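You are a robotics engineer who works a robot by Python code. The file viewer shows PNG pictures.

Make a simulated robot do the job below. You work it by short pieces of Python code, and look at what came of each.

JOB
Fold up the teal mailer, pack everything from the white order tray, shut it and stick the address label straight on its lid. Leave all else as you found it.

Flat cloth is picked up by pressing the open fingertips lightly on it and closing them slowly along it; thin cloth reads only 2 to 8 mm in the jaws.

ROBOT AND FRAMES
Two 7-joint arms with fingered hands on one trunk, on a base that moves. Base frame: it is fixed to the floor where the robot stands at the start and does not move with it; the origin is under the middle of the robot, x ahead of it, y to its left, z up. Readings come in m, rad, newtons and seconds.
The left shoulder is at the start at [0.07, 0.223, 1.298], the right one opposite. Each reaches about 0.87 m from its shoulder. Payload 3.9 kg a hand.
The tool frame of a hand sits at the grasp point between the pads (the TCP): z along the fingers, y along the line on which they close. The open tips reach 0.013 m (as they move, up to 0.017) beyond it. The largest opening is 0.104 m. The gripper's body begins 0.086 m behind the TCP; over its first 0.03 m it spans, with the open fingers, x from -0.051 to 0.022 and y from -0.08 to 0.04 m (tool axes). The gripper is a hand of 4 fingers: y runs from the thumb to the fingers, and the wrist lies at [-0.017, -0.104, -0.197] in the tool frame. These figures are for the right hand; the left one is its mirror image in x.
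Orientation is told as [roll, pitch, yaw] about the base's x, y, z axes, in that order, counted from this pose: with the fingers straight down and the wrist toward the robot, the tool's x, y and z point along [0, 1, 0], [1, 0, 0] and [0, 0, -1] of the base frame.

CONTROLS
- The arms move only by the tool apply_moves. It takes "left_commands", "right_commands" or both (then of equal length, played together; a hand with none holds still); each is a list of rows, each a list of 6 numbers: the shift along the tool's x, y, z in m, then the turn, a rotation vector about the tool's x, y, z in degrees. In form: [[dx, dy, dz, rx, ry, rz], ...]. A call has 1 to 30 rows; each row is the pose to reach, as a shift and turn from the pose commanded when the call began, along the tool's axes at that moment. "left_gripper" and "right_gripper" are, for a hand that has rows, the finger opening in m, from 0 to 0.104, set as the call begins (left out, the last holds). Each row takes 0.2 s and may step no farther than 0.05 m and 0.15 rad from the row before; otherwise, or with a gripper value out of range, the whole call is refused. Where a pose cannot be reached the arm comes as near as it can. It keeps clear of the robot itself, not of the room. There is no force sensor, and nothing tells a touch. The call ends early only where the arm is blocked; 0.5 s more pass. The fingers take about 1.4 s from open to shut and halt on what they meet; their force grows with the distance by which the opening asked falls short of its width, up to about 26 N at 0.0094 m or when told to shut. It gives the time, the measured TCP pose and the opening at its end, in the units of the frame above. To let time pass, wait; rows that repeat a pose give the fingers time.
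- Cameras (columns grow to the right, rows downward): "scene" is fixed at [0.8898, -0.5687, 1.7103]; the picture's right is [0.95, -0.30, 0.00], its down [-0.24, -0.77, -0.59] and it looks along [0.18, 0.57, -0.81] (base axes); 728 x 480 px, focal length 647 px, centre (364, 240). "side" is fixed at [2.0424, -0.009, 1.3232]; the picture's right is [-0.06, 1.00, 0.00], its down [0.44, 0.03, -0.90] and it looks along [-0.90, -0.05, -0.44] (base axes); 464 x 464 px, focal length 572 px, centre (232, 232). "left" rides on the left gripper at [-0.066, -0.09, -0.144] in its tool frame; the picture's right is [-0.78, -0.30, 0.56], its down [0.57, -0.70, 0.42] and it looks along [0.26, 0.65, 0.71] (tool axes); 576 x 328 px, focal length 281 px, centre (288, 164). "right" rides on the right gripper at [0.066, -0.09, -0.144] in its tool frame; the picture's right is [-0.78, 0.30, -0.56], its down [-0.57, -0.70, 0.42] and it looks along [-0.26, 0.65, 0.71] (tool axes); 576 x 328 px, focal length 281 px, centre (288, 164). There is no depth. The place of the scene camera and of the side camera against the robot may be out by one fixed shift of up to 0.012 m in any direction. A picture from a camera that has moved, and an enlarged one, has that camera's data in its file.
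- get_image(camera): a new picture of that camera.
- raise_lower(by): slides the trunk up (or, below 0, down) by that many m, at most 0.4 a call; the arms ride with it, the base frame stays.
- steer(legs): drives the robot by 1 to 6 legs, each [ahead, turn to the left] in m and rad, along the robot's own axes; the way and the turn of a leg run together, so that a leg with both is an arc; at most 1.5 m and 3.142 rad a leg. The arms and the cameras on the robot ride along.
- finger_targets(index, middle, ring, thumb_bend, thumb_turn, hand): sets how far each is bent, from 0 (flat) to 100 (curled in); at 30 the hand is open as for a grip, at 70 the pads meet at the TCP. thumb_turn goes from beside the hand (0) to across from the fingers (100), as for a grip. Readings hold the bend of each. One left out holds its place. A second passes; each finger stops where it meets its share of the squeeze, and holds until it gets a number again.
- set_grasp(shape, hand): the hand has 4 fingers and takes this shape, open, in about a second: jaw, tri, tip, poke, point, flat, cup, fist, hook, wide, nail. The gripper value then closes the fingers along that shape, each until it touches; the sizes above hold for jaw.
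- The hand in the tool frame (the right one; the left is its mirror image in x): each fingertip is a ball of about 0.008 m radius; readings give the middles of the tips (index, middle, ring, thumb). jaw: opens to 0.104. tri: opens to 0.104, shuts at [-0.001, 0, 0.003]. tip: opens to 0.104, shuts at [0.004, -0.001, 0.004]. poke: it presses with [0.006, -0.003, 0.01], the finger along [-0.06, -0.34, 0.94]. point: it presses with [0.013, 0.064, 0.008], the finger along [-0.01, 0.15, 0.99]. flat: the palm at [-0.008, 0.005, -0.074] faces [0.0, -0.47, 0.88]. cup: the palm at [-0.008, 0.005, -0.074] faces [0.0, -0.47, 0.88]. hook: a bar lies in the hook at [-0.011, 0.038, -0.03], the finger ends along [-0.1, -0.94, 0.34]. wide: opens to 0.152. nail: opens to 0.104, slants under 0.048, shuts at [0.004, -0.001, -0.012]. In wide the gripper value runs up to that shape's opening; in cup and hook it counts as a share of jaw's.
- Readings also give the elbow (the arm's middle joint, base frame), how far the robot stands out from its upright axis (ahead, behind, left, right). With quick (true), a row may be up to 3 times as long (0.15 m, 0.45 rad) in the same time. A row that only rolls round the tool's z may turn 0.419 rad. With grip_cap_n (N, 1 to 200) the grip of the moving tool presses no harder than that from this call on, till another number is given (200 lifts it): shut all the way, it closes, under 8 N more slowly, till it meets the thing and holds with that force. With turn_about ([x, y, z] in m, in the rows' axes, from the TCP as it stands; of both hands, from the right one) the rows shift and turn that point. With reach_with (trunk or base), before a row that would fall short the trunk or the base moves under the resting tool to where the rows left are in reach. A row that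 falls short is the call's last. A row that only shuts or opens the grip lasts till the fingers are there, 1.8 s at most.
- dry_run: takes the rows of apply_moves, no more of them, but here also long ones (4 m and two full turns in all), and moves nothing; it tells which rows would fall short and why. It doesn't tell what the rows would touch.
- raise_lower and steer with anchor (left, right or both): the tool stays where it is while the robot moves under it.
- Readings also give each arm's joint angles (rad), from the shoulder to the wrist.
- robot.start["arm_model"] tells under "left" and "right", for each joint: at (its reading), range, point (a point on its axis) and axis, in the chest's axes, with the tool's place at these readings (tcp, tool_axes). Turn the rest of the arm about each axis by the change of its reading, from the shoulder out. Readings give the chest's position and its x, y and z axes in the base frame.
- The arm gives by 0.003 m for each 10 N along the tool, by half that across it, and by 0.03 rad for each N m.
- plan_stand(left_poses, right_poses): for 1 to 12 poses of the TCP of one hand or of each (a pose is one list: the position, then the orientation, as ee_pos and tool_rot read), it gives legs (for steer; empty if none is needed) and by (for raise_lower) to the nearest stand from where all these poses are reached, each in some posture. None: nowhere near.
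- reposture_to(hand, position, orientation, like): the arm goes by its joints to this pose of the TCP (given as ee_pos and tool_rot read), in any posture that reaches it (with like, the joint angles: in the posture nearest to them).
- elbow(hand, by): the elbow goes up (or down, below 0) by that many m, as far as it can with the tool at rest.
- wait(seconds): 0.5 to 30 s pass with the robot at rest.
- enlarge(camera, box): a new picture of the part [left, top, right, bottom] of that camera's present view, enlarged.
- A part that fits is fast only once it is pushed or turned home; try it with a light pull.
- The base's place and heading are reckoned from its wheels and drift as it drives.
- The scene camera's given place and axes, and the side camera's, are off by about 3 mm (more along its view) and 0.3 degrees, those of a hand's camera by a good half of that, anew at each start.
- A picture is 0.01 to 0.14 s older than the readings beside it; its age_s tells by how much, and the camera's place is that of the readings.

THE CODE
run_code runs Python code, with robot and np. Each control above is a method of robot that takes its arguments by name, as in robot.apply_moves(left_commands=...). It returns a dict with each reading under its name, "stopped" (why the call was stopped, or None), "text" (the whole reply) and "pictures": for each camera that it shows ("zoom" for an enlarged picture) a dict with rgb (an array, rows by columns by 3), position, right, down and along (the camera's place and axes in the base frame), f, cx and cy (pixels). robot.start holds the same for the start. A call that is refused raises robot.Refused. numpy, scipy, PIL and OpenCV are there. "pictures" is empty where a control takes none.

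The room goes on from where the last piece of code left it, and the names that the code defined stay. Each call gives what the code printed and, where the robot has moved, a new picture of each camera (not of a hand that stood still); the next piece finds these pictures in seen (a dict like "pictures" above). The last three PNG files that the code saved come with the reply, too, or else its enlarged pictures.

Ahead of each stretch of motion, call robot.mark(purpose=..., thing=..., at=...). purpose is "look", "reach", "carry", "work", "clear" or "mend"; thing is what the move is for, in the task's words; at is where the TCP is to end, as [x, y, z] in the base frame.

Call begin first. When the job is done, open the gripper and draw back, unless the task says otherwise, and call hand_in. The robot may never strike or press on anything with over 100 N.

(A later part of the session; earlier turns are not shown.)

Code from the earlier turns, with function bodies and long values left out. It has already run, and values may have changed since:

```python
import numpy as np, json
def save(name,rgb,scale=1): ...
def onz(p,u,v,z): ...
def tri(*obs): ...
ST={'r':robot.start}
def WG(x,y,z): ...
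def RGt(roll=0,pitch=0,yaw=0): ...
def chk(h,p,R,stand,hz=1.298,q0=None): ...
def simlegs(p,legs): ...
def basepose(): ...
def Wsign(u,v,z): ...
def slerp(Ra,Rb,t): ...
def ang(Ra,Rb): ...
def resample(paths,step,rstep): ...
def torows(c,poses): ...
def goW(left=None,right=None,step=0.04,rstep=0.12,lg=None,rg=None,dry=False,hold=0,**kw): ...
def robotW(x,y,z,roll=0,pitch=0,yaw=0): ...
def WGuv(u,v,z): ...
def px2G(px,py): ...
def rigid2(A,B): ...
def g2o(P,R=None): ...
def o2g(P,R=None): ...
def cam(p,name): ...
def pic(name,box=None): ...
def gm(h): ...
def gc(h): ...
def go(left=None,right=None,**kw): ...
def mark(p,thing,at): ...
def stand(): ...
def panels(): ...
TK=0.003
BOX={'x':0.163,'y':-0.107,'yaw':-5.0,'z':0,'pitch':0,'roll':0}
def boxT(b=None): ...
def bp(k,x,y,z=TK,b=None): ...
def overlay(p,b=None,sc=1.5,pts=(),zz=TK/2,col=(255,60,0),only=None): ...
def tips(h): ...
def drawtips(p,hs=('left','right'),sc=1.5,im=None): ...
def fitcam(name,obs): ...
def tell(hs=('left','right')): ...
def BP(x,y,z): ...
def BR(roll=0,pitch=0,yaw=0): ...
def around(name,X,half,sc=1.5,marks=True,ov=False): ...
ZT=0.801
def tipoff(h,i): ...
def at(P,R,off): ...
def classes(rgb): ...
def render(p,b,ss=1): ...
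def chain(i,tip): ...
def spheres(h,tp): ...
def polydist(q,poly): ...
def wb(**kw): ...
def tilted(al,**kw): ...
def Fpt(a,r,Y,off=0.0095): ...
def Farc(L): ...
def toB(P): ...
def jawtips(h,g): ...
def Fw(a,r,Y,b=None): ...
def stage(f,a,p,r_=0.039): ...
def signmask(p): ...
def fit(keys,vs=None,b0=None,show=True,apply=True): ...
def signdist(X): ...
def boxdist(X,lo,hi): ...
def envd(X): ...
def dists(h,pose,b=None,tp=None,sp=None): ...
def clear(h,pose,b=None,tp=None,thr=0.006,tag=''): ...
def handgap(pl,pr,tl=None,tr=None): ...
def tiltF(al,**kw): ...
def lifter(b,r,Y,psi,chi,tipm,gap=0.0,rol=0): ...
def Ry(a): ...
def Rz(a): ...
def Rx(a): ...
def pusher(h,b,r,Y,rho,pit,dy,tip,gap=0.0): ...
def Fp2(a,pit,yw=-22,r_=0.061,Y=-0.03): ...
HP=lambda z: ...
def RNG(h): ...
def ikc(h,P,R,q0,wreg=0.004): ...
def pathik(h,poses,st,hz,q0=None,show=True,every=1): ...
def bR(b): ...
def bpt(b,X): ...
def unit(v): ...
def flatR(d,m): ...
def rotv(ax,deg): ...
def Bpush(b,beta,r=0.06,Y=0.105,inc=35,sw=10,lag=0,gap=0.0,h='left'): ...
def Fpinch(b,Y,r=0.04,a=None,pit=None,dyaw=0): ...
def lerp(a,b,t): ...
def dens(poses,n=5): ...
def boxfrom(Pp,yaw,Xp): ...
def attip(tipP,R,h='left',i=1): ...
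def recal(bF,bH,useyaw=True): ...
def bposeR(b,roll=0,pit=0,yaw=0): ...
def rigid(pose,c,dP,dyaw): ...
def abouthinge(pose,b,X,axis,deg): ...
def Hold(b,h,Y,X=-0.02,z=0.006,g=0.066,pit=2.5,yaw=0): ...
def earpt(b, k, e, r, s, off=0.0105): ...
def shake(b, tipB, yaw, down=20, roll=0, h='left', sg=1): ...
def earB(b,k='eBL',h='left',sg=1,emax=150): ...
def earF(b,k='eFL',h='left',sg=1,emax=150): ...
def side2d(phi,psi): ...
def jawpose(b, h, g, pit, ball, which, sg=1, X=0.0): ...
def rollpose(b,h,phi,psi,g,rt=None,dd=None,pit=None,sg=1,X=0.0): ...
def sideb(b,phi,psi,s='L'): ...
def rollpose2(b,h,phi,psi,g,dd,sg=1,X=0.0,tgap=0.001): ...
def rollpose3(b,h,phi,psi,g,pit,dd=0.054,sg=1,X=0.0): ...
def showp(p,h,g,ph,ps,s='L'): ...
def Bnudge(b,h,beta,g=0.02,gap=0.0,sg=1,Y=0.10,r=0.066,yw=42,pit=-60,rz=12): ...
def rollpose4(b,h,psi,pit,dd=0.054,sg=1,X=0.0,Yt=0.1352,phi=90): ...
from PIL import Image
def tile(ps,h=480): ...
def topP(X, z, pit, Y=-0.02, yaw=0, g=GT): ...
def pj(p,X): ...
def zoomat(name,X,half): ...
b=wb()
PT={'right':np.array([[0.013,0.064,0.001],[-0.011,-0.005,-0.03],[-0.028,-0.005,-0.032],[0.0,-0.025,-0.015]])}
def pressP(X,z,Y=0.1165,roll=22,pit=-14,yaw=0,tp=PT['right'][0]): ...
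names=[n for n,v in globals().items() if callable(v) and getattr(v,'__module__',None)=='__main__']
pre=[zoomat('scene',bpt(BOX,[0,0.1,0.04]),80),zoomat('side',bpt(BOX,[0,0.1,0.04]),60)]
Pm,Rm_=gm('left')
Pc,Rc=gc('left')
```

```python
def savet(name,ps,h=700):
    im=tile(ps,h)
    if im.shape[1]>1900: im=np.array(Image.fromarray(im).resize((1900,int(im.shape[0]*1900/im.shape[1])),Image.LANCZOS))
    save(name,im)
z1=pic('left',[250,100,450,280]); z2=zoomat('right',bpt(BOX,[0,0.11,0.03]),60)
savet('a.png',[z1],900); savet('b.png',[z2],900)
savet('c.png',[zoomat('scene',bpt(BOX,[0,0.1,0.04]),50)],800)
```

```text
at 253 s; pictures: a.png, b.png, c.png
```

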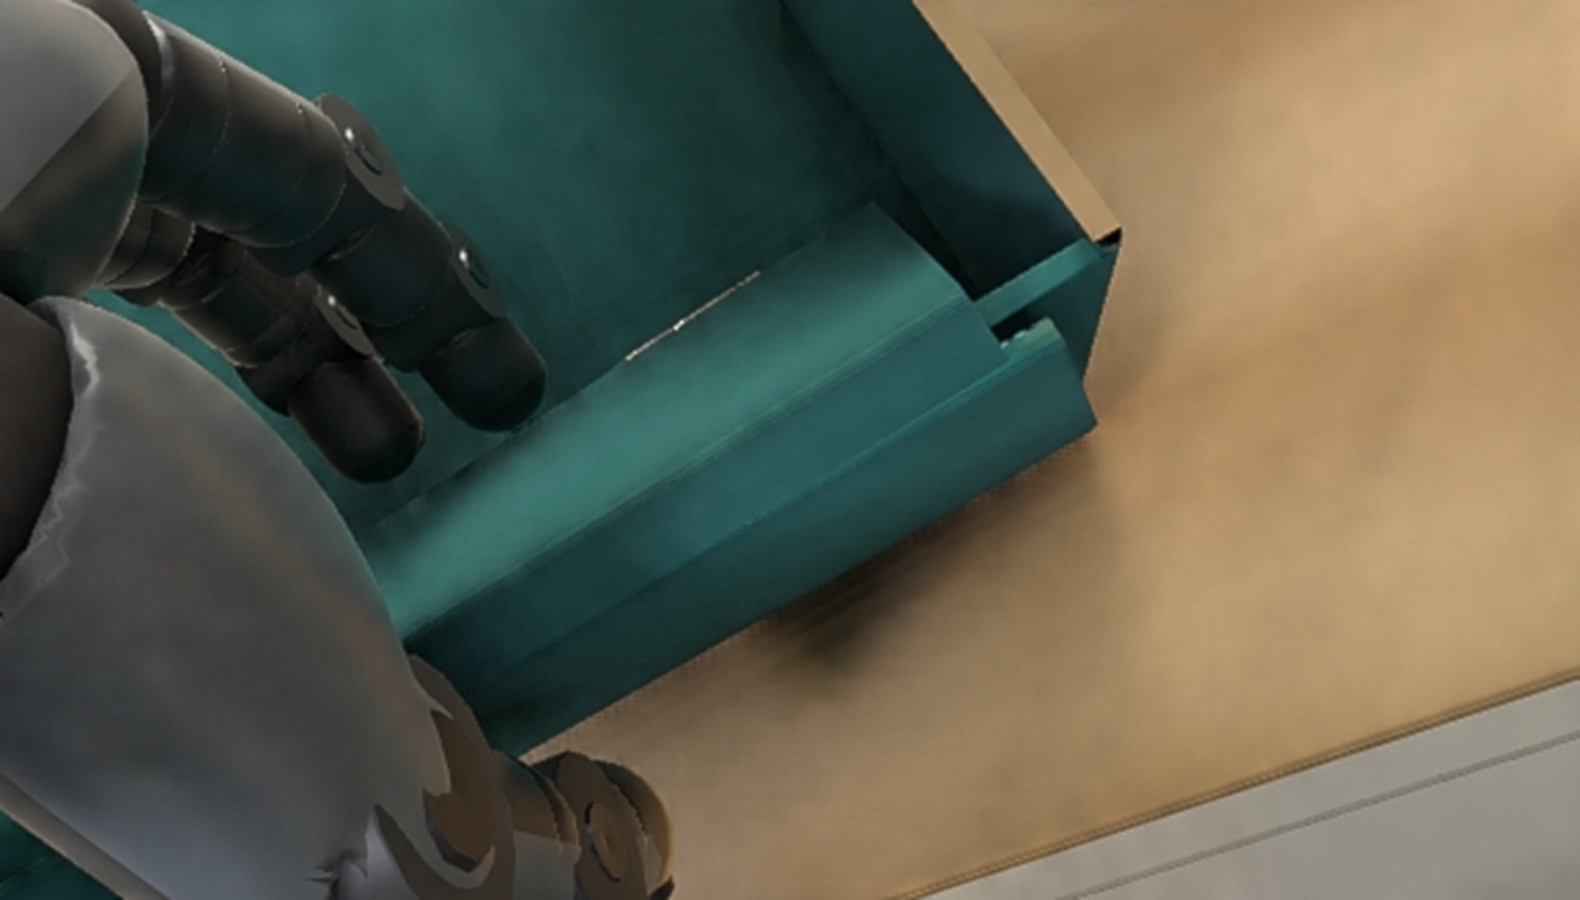

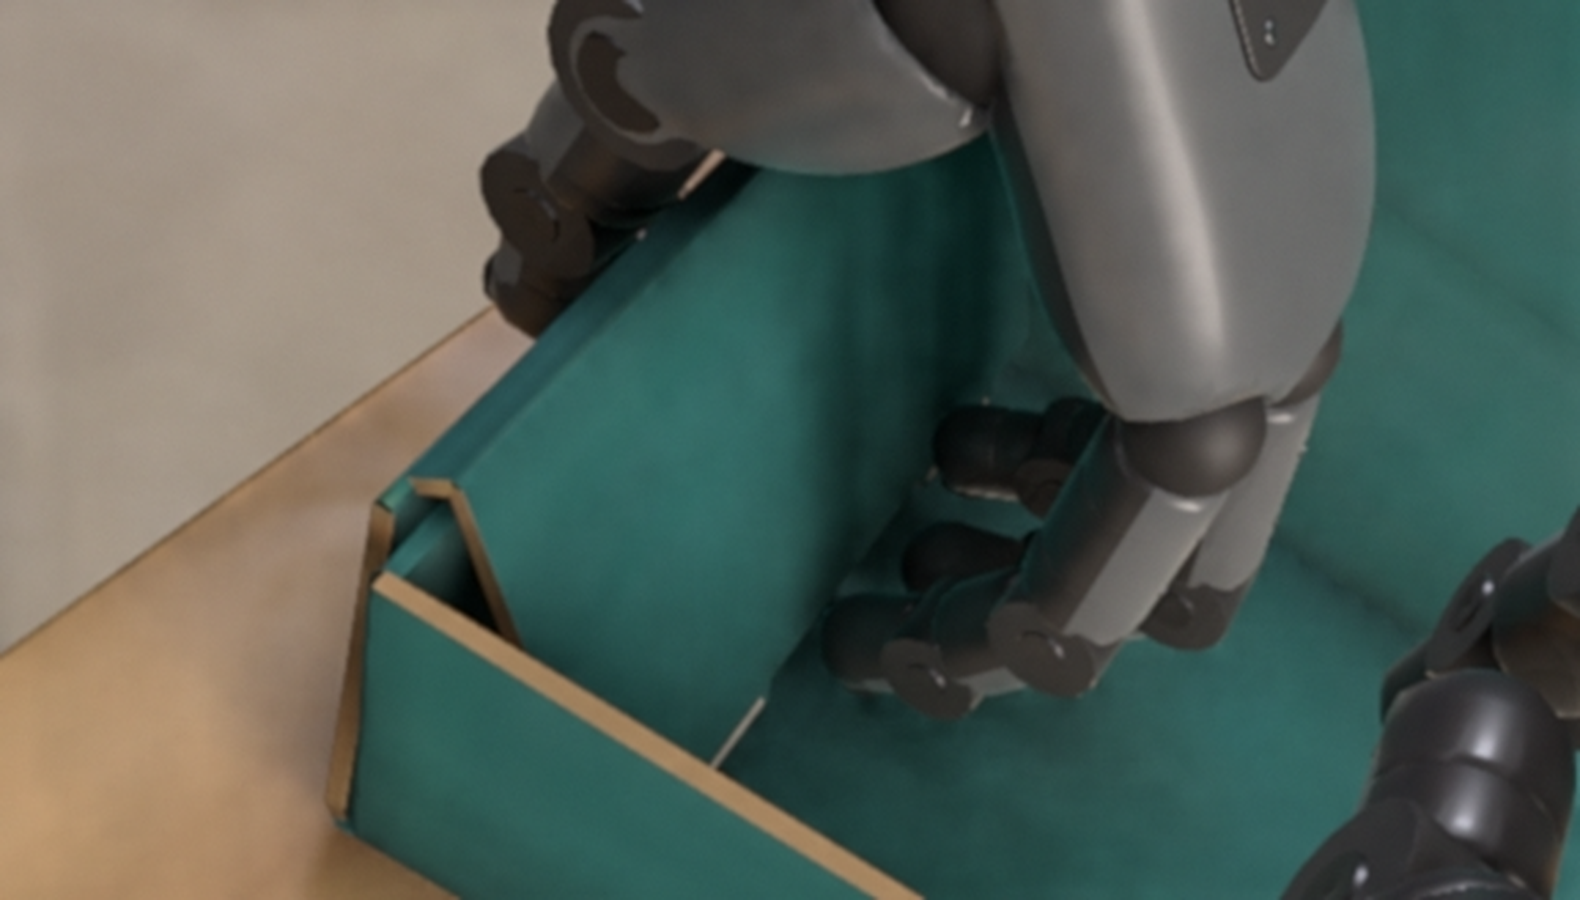

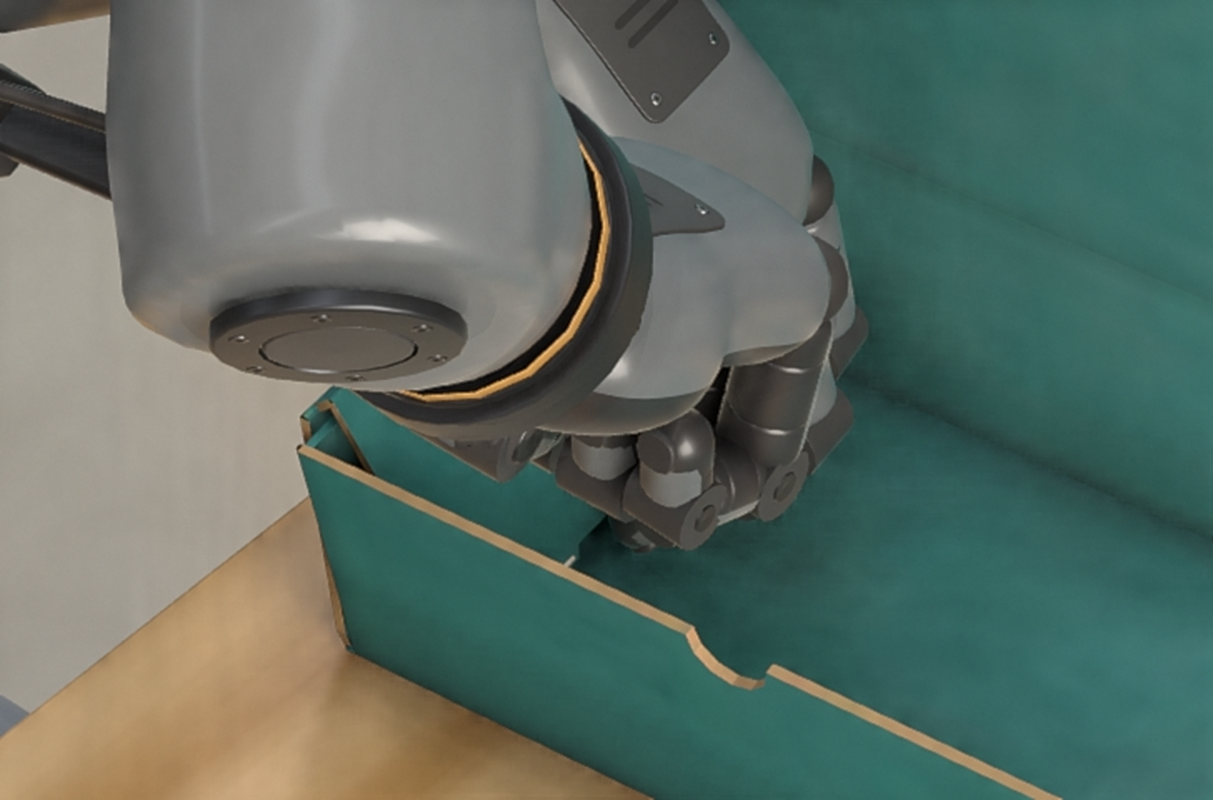

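```python
print(ST['r']['text'][:1500])
print(TK)
z=zoomat('scene',bpt(BOX,[0.0,-0.118,0.003]),45); z2=zoomat('scene',bpt(BOX,[0.0,-0.275,0.003]),45)
savet('a.png',[z],1000); savet('b.png',[z2],1000)
z3=zoomat('side',bpt(BOX,[0.0,-0.19,0.003]),60); savet('c.png',[z3],1000)
```

```text
time: 252.7
left_ee_pos: [1.0852, 0.3712, 0.8315]
left_tool_rot: [0.003, 0.329, -0.772]
left_finger_gap: 0.0465
left_shape: jaw
left_bend: [49.0, 51.0, 54.0, 60.0, 100.0]
left_fingertips: [[-0.0105, 0.0354, 0.0035], [0.0122, 0.033, 0.003], [0.0322, 0.0284, 0.0005], [0.0, -0.0326, 0.0022]]
left_joint angles: [0.559, 0.227, -0.709, 1.772, 0.288, -1.829, 1.042]
left_elbow: [1.1084, 0.727, 0.9224]
right_ee_pos: [1.0671, 0.2118, 0.9331]
right_tool_rot: [0.093, 0.045, 0.763]
right_finger_gap: 0.0001
right_shape: point
right_bend: [29.0, 100.0, 100.0, 100.0, 87.0]
right_fingertips: [[0.0127, 0.0631, -0.0003], [-0.0109, -0.0063, -0.0553], [-0.0304, -0.0106, -0.0609], [0.0192, 0.0296, -0.0258]]
right_joint angles: [1.098, 0.508, -0.553, 1.117, 1.525, -1.669, -0.991]
right_elbow: [0.7341, 0.3197, 1.0747]
left joints allow a turn about the tool's z of: [2.793, -0.349]
trunk travel left (down, up): [-0.607, 0.333]
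robot x, y, heading: [0.7568, 0.7788, -0.917]
stands out: [0.737, 0.238, 0.318, 0.374]
chest position: [0.7527, 0.7781, 1.1543]
chest axes: [[0.6059, -0.7955, -0.0002], [0.7955, 0.6059, 0.0001], [0.0001, -0.0002, 1.0]]
0.003
at 253 s; pictures: a.png, b.png, c.png
```

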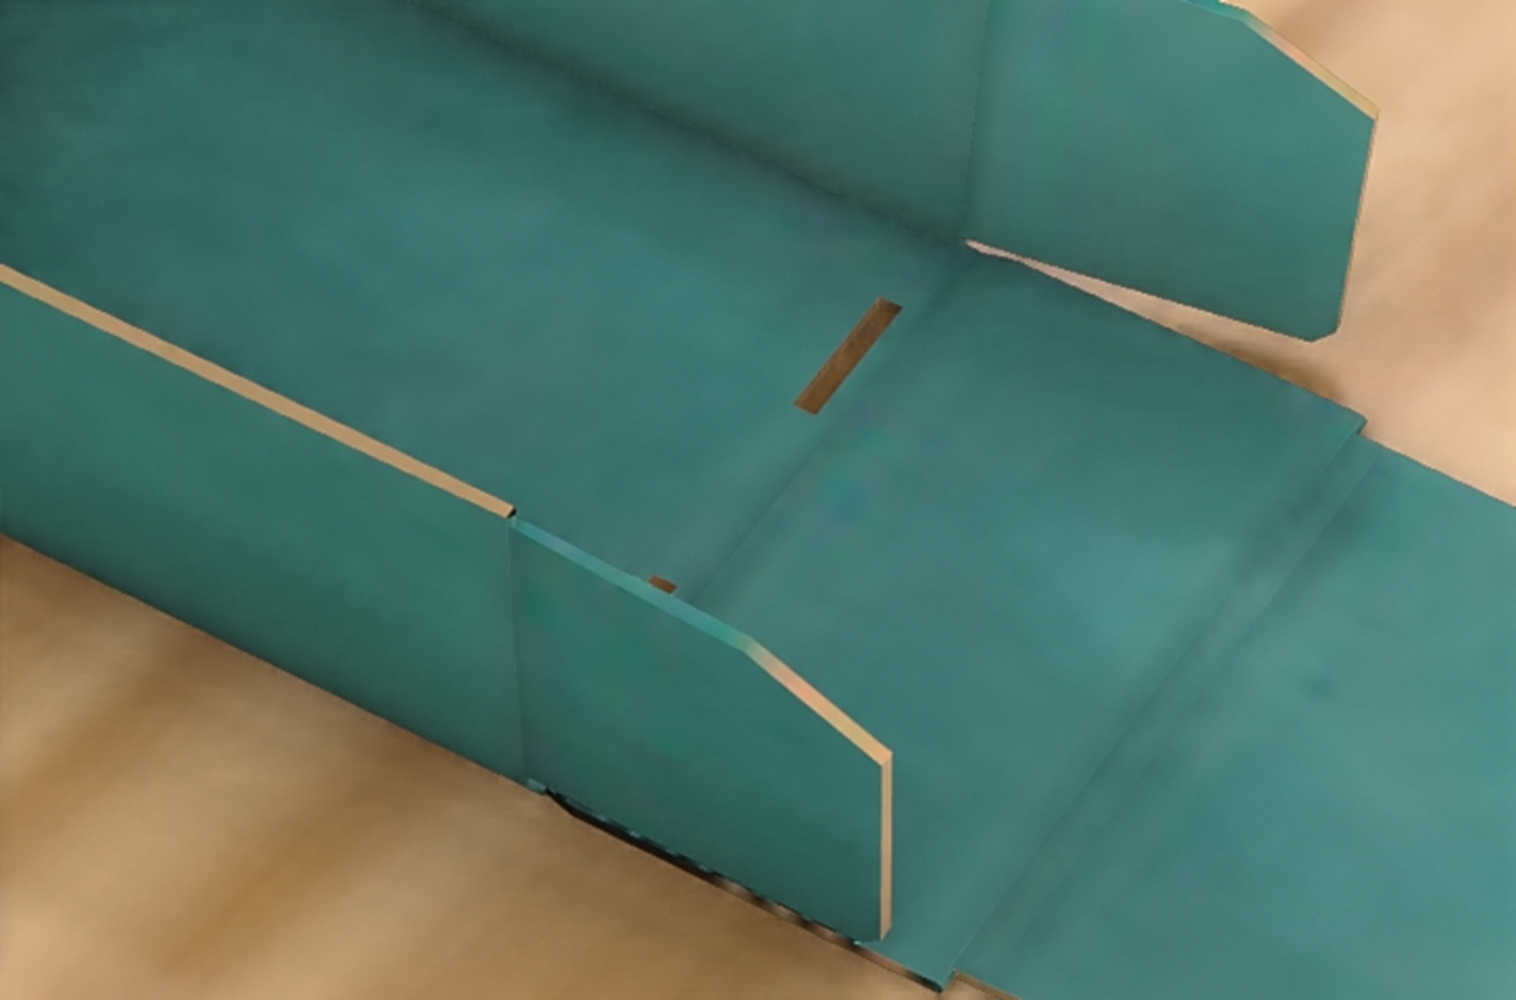

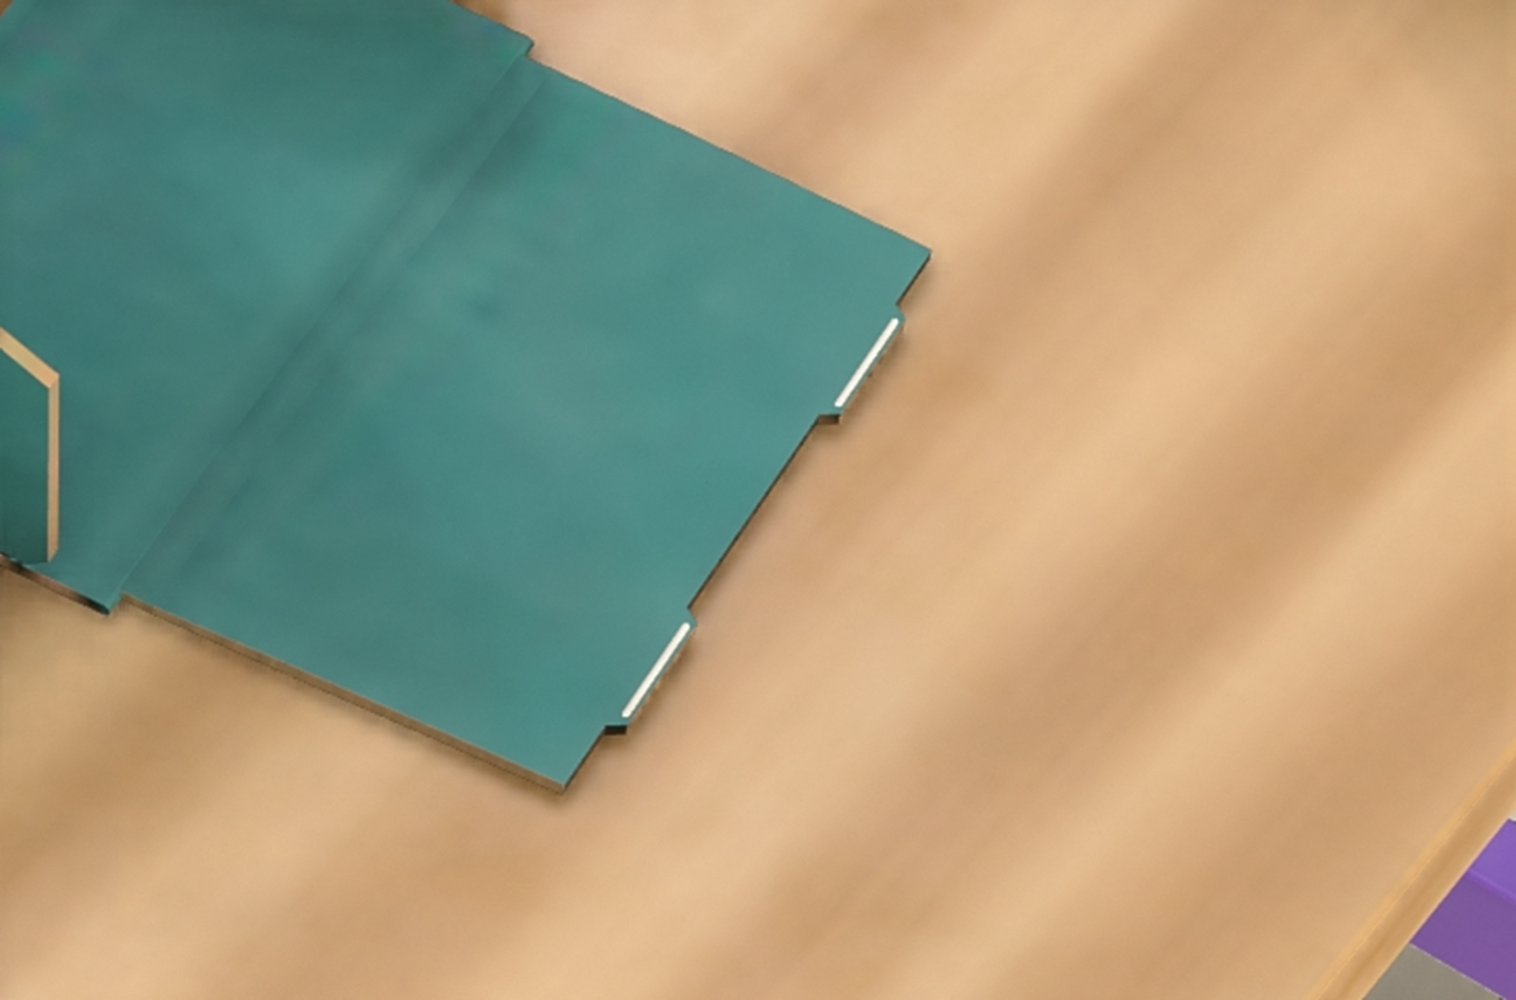

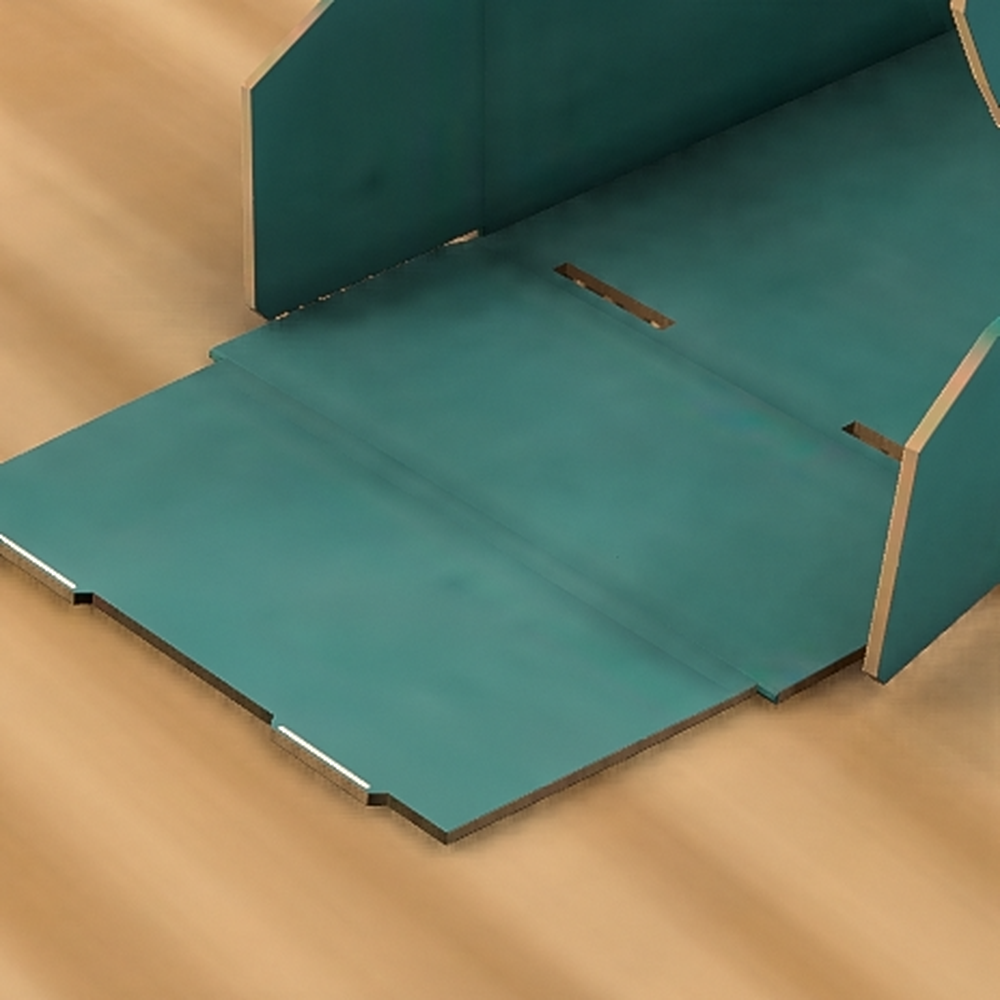

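```python
def bpx(p,u,v,zz,b=None,sc=1.0):
    b=b or BOX
    X=onz(p,u*sc,v*sc,ZT+zz) if True else None
    return np.round(bR(b).T@(np.array(X)-bpt(b,[0,0,0])),4)
print(z['rgb'].shape,z2['rgb'].shape)
sc=z['rgb'].shape[0]/1000
for n,(u,v) in dict(slotA=(878,297),slotB=(902,307),slotC=(817,414),slotD=(794,403),crease=(835,428),crease2=(740,560),notch=(968,243),outcorner=(1366,420),outcorner2=(942,988),inner0=(1362,435),sp1=(1200,640),sp2=(1235,650)).items():
    try: print(n,bpx(z,u,v,0.003,sc=sc))
    except Exception as e: print(e);break
for n,(u,v) in dict(oc=(533,41),oc2=(108,606),ic=(931,251),ic2=(566,786),tab0=(897,304),tab1=(904,317),tab2=(839,415),tab3=(819,416),w0=(895,321),w1=(838,404),t4=(688,610),t5=(695,622),t6=(627,725),t7=(605,727),sp2=(545,80),sp2b=(165,590)).items():
    print(n,bpx(z2,u,v,0.003,sc=sc))
```

```text
(480, 728, 3) (480, 728, 3)
slotA [ 0.0518 -0.1105  0.003 ]
slotB [ 0.0519 -0.1152  0.003 ]
slotC [ 0.0221 -0.1154  0.003 ]
slotD [ 0.0222 -0.1108  0.003 ]
crease [ 0.0209 -0.1197  0.003 ]
crease2 [-0.0139 -0.1213  0.003 ]
notch [ 0.0715 -0.1173  0.003 ]
outcorner [ 0.0712 -0.1959  0.003 ]
outcorner2 [-0.0763 -0.1959  0.003 ]
inner0 [ 0.0677 -0.1969  0.003 ]
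sp1 [ 0.0117 -0.1956  0.003 ]
sp2 [ 0.0129 -0.2016  0.003 ]
oc [ 0.0715 -0.1958  0.003 ]
oc2 [-0.0756 -0.1953  0.003 ]
ic [ 0.0644 -0.2744  0.003 ]
ic2 [-0.0687 -0.2747  0.003 ]
tab0 [ 0.0508 -0.2747  0.003 ]
tab1 [ 0.0488 -0.277   0.003 ]
tab2 [ 0.0238 -0.2773  0.003 ]
tab3 [ 0.0218 -0.2746  0.003 ]
w0 [ 0.0472 -0.2761  0.003 ]
w1 [ 0.0258 -0.2761  0.003 ]
t4 [-0.0264 -0.2748  0.003 ]
t5 [-0.028  -0.2769  0.003 ]
t6 [-0.0526 -0.2773  0.003 ]
t7 [-0.0548 -0.2745  0.003 ]
sp2 [ 0.0645 -0.2017  0.003 ]
sp2b [-0.0678 -0.2015  0.003 ]
at 253 s; pictures: none, as the robot has not moved
```

```python
zl=pic('left',[330,115,440,205]); zr=zoomat('right',bpt(BOX,[-0.06,0.115,0.055]),30); zs=zoomat('scene',bpt(BOX,[-0.06,0.115,0.05]),25)
savet('a.png',[zl],984); savet('b.png',[zr],984); savet('c.png',[zs],960)
print(zl['rgb'].shape,zr['rgb'].shape,zs['rgb'].shape)
```

```text
(328, 576, 3) (328, 576, 3) (480, 728, 3)
at 253 s; pictures: a.png, b.png, c.png
```

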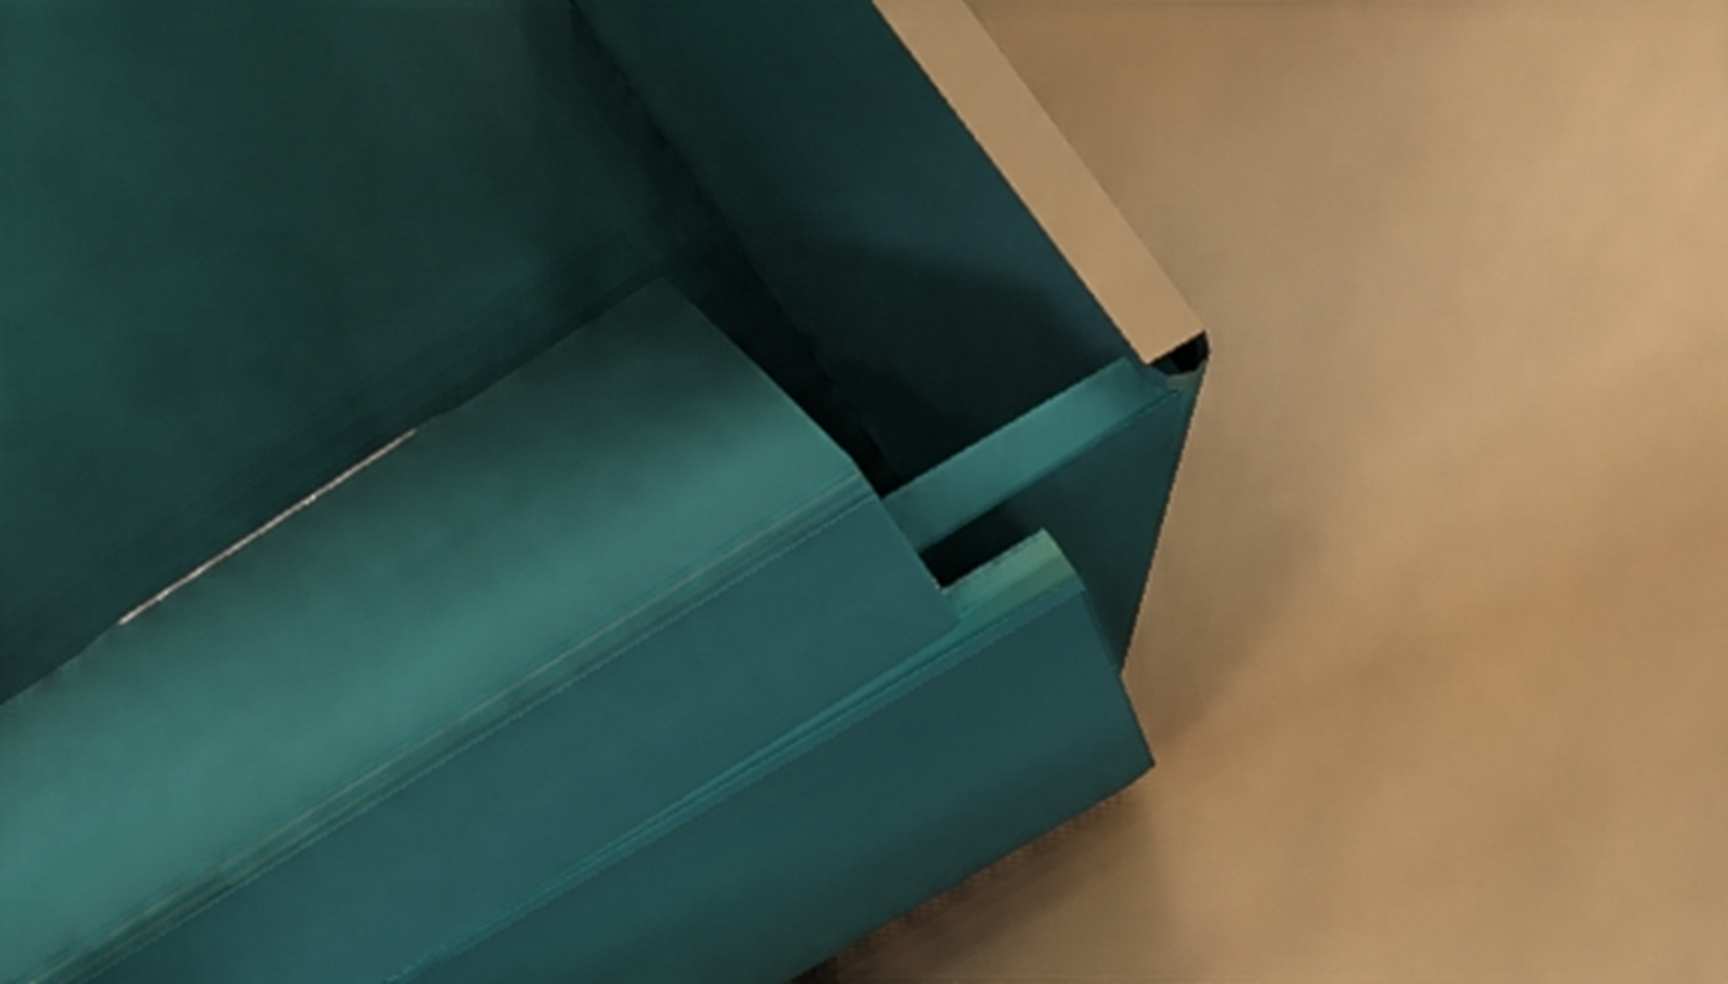

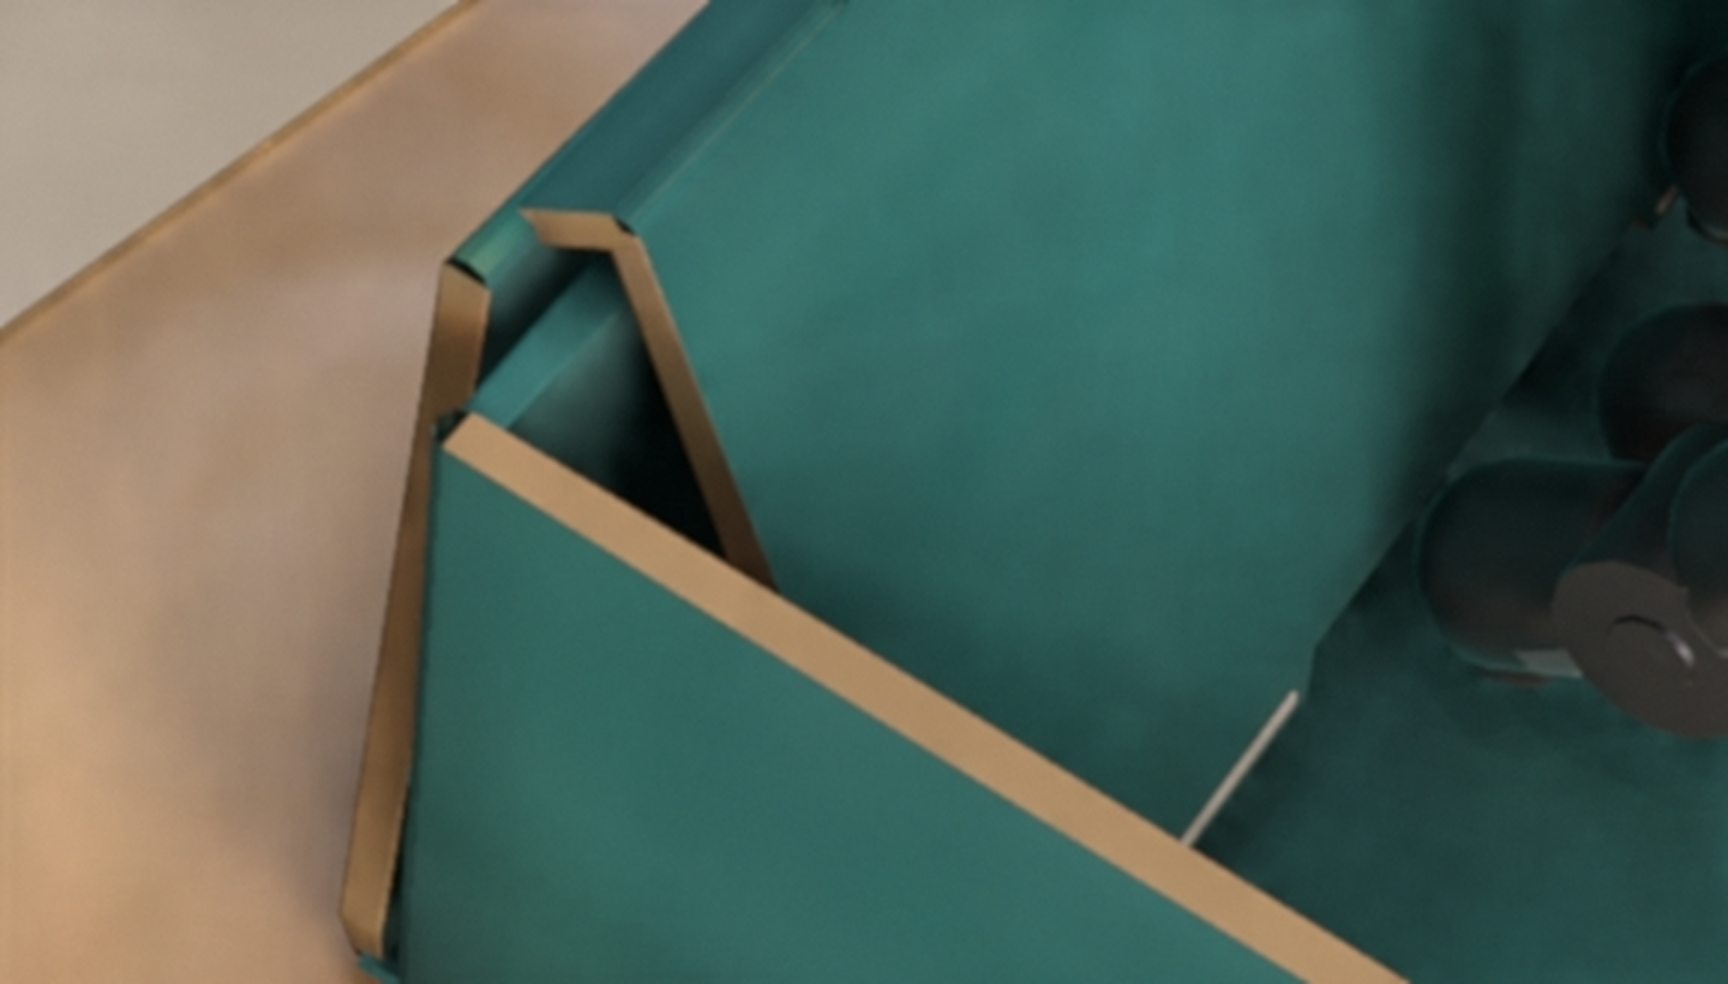

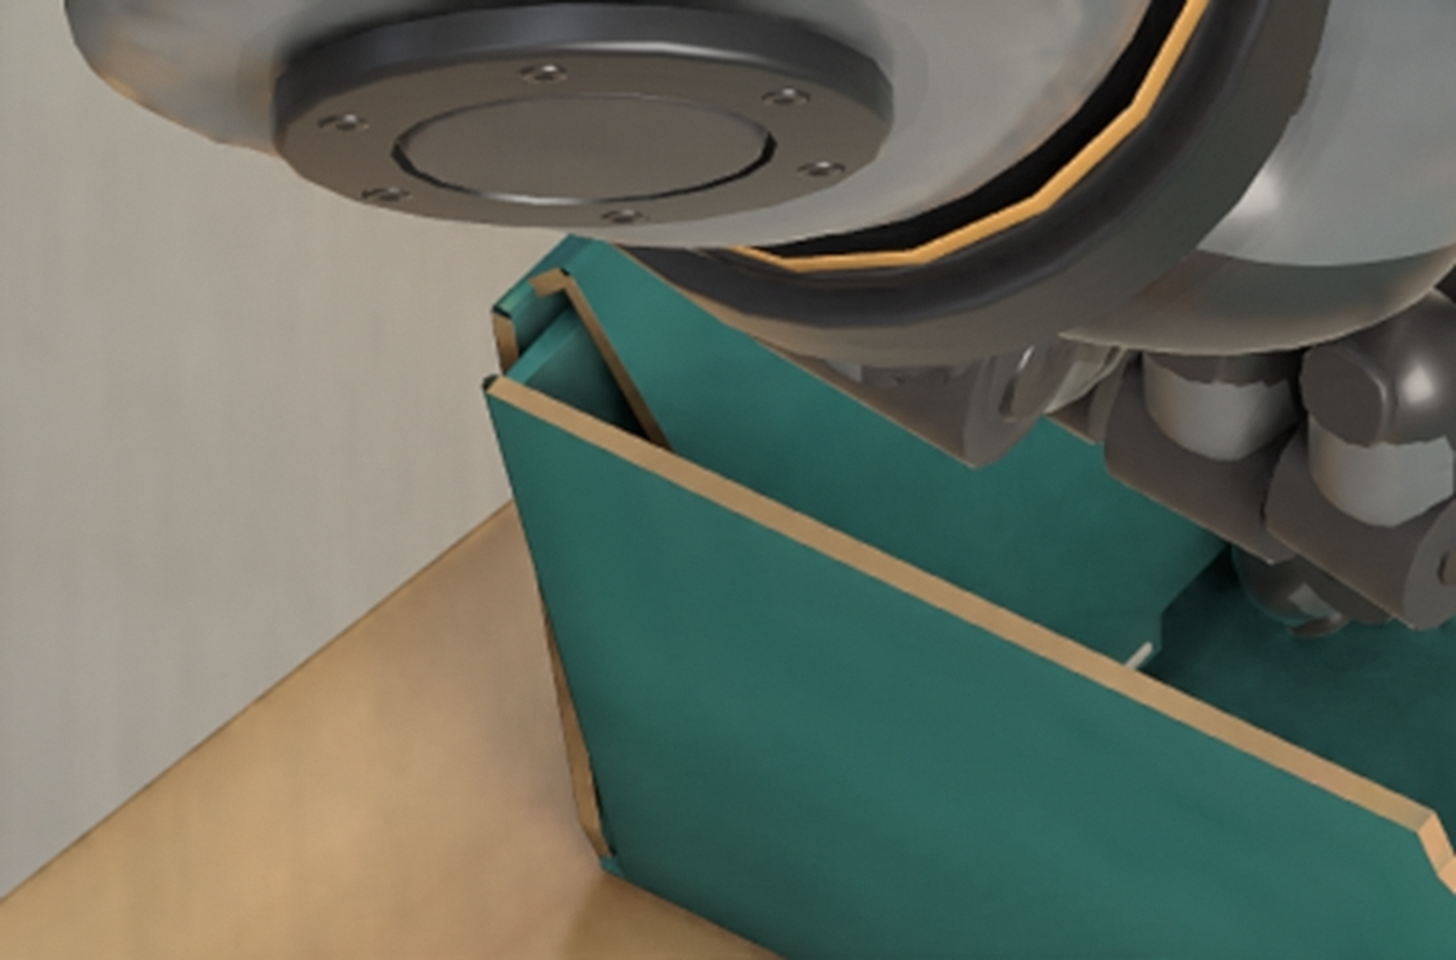

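```python
pts=dict(Fout=((1203,330),(444,444),(487,391)),Fin=((1145,364),(470,412),(500,375)),Oout=((1085,590),(443,263),(494,313)),Oin=((1045,530),(488,287),(509,318)),Sout=((955,622),(520,209),(532,279)),Sin=((875,492),(612,215),(560,270)),Itop=((850,458),(637,237),(572,280)),white=((121,622),(1295,693),(1150,645)),Obot=((1153,765),(340,915),(583,822)))
for k,(a,b_,c) in pts.items():
    X1,e1=tri((zl,a[0]/3,a[1]/3),(zr,b_[0]/3,b_[1]/3)); X2,e2=tri((zl,a[0]/3,a[1]/3),(zs,c[0]/2,c[1]/2))
    print(k,np.round(toB(X1),4),round(e1,4),'|',np.round(toB(X2),4),round(e2,4))
print(PT, ST['r']['right_fingertips'])
print(b is BOX,b)
```

```text
Fout [-0.0824  0.1291  0.0725] 0.0005 | [-0.0816  0.1288  0.0732] 0.0013
Fin [-0.0801  0.1292  0.0726] 0.0004 | [-0.0793  0.1289  0.0734] 0.0012
Oout [-0.0736  0.1352  0.0726] 0.0006 | [-0.0728  0.1348  0.0734] 0.0014
Oin [-0.0737  0.1326  0.0731] 0.0005 | [-0.073   0.1324  0.0741] 0.0012
Sout [-0.0691  0.134   0.0738] 0.0005 | [-0.0683  0.1336  0.0748] 0.0015
Sin [-0.0694  0.1292  0.0782] 0.0005 | [-0.0687  0.1289  0.0786] 0.0013
Itop [-0.0694  0.1276  0.0778] 0.0004 | [-0.0688  0.1273  0.0782] 0.0011
white [-0.0263  0.0951  0.0091] 0.0002 | [-0.0259  0.0952  0.0104] 0.001
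Obot [-0.0735  0.1341  0.0029] 0.0006 | [-0.0728  0.1338  0.0045] 0.0014
{'right': array([[ 0.013,  0.064,  0.001],
       [-0.011, -0.005, -0.03 ],
       [-0.028, -0.005, -0.032],
       [ 0.   , -0.025, -0.015]])} [[0.0127, 0.0631, -0.0003], [-0.0109, -0.0063, -0.0553], [-0.0304, -0.0106, -0.0609], [0.0192, 0.0296, -0.0258]]
False {'x': np.float64(-0.11899319023054818), 'y': np.float64(-0.0039018743464205486), 'yaw': np.float64(96.44314385390227), 'z': 0, 'pitch': 0, 'roll': 0, 'F': np.float64(90.3978560642343), 'B': np.float64(88.95528467766026), 'lid': np.float64(3.9860767968707123), 'tuck': np.float64(-0.2566343826618658), 'eFL': 90, 'eBL': 90, 'oL': 90, 'sL': 72, 'iL': 108, 'dL': np.float64(-4.3142130595906825e-07), 'eFR': 0.0, 'eBR': np.float64(-9.981110377866836), 'oR': 0.0, 'sR': 0.0, 'iR': 0.0, 'dR': 0.0}
at 253 s; pictures: none, as the robot has not moved
```

```python
Pc,Rc=gc('left')
mark('mend','left inner wall of the mailer',Pc)
r=go(left=[(Pc+[0,0,0.0005],Rc)],lg=0.0,hold=6,grip_cap_n=10)
tell(); print([np.round(toB(t),4) for t in tips('left')])
def look3():
    global zl,zr,zs
    zl=pic('left',[330,105,450,205]); zr=zoomat('right',bpt(BOX,[-0.05,0.115,0.045]),34); zs=zoomat('scene',bpt(BOX,[-0.05,0.115,0.045]),27)
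    savet('a.png',[zl],984); savet('b.png',[zr],984); savet('c.png',[zs],960)
look3()
```

```text
left P [-0.2387 -0.0185  0.8318] rpy [ 0.2 18.9  8.6] err mm [0.5 2.  0.1] gap 0.0278 bend [61.0, 59.0, 57.0, 61.0, 100.0] q [ 0.56  0.23 -0.71  1.77  0.28 -1.83  1.04] elb [-0.51  0.21  0.92]
right P [-0.1221 -0.1288  0.9332] rpy [ 5.3  2.6 96.7] err mm [-0.6  1.9 -1.2] gap 0.0001 bend [29.0, 100.0, 100.0, 100.0, 87.0] q [ 1.1   0.51 -0.56  1.12  1.52 -1.67 -0.99] elb [-0.41 -0.33  1.07]
t 254.8 chest z 1.1543
[array([-0.0093,  0.1018,  0.0218]), array([0.0104, 0.1013, 0.0206]), array([0.0323, 0.0989, 0.0232]), array([-0.0015,  0.1373,  0.0344])]
at 255 s; pictures: scene, left, side, a.png, b.png, c.png
```

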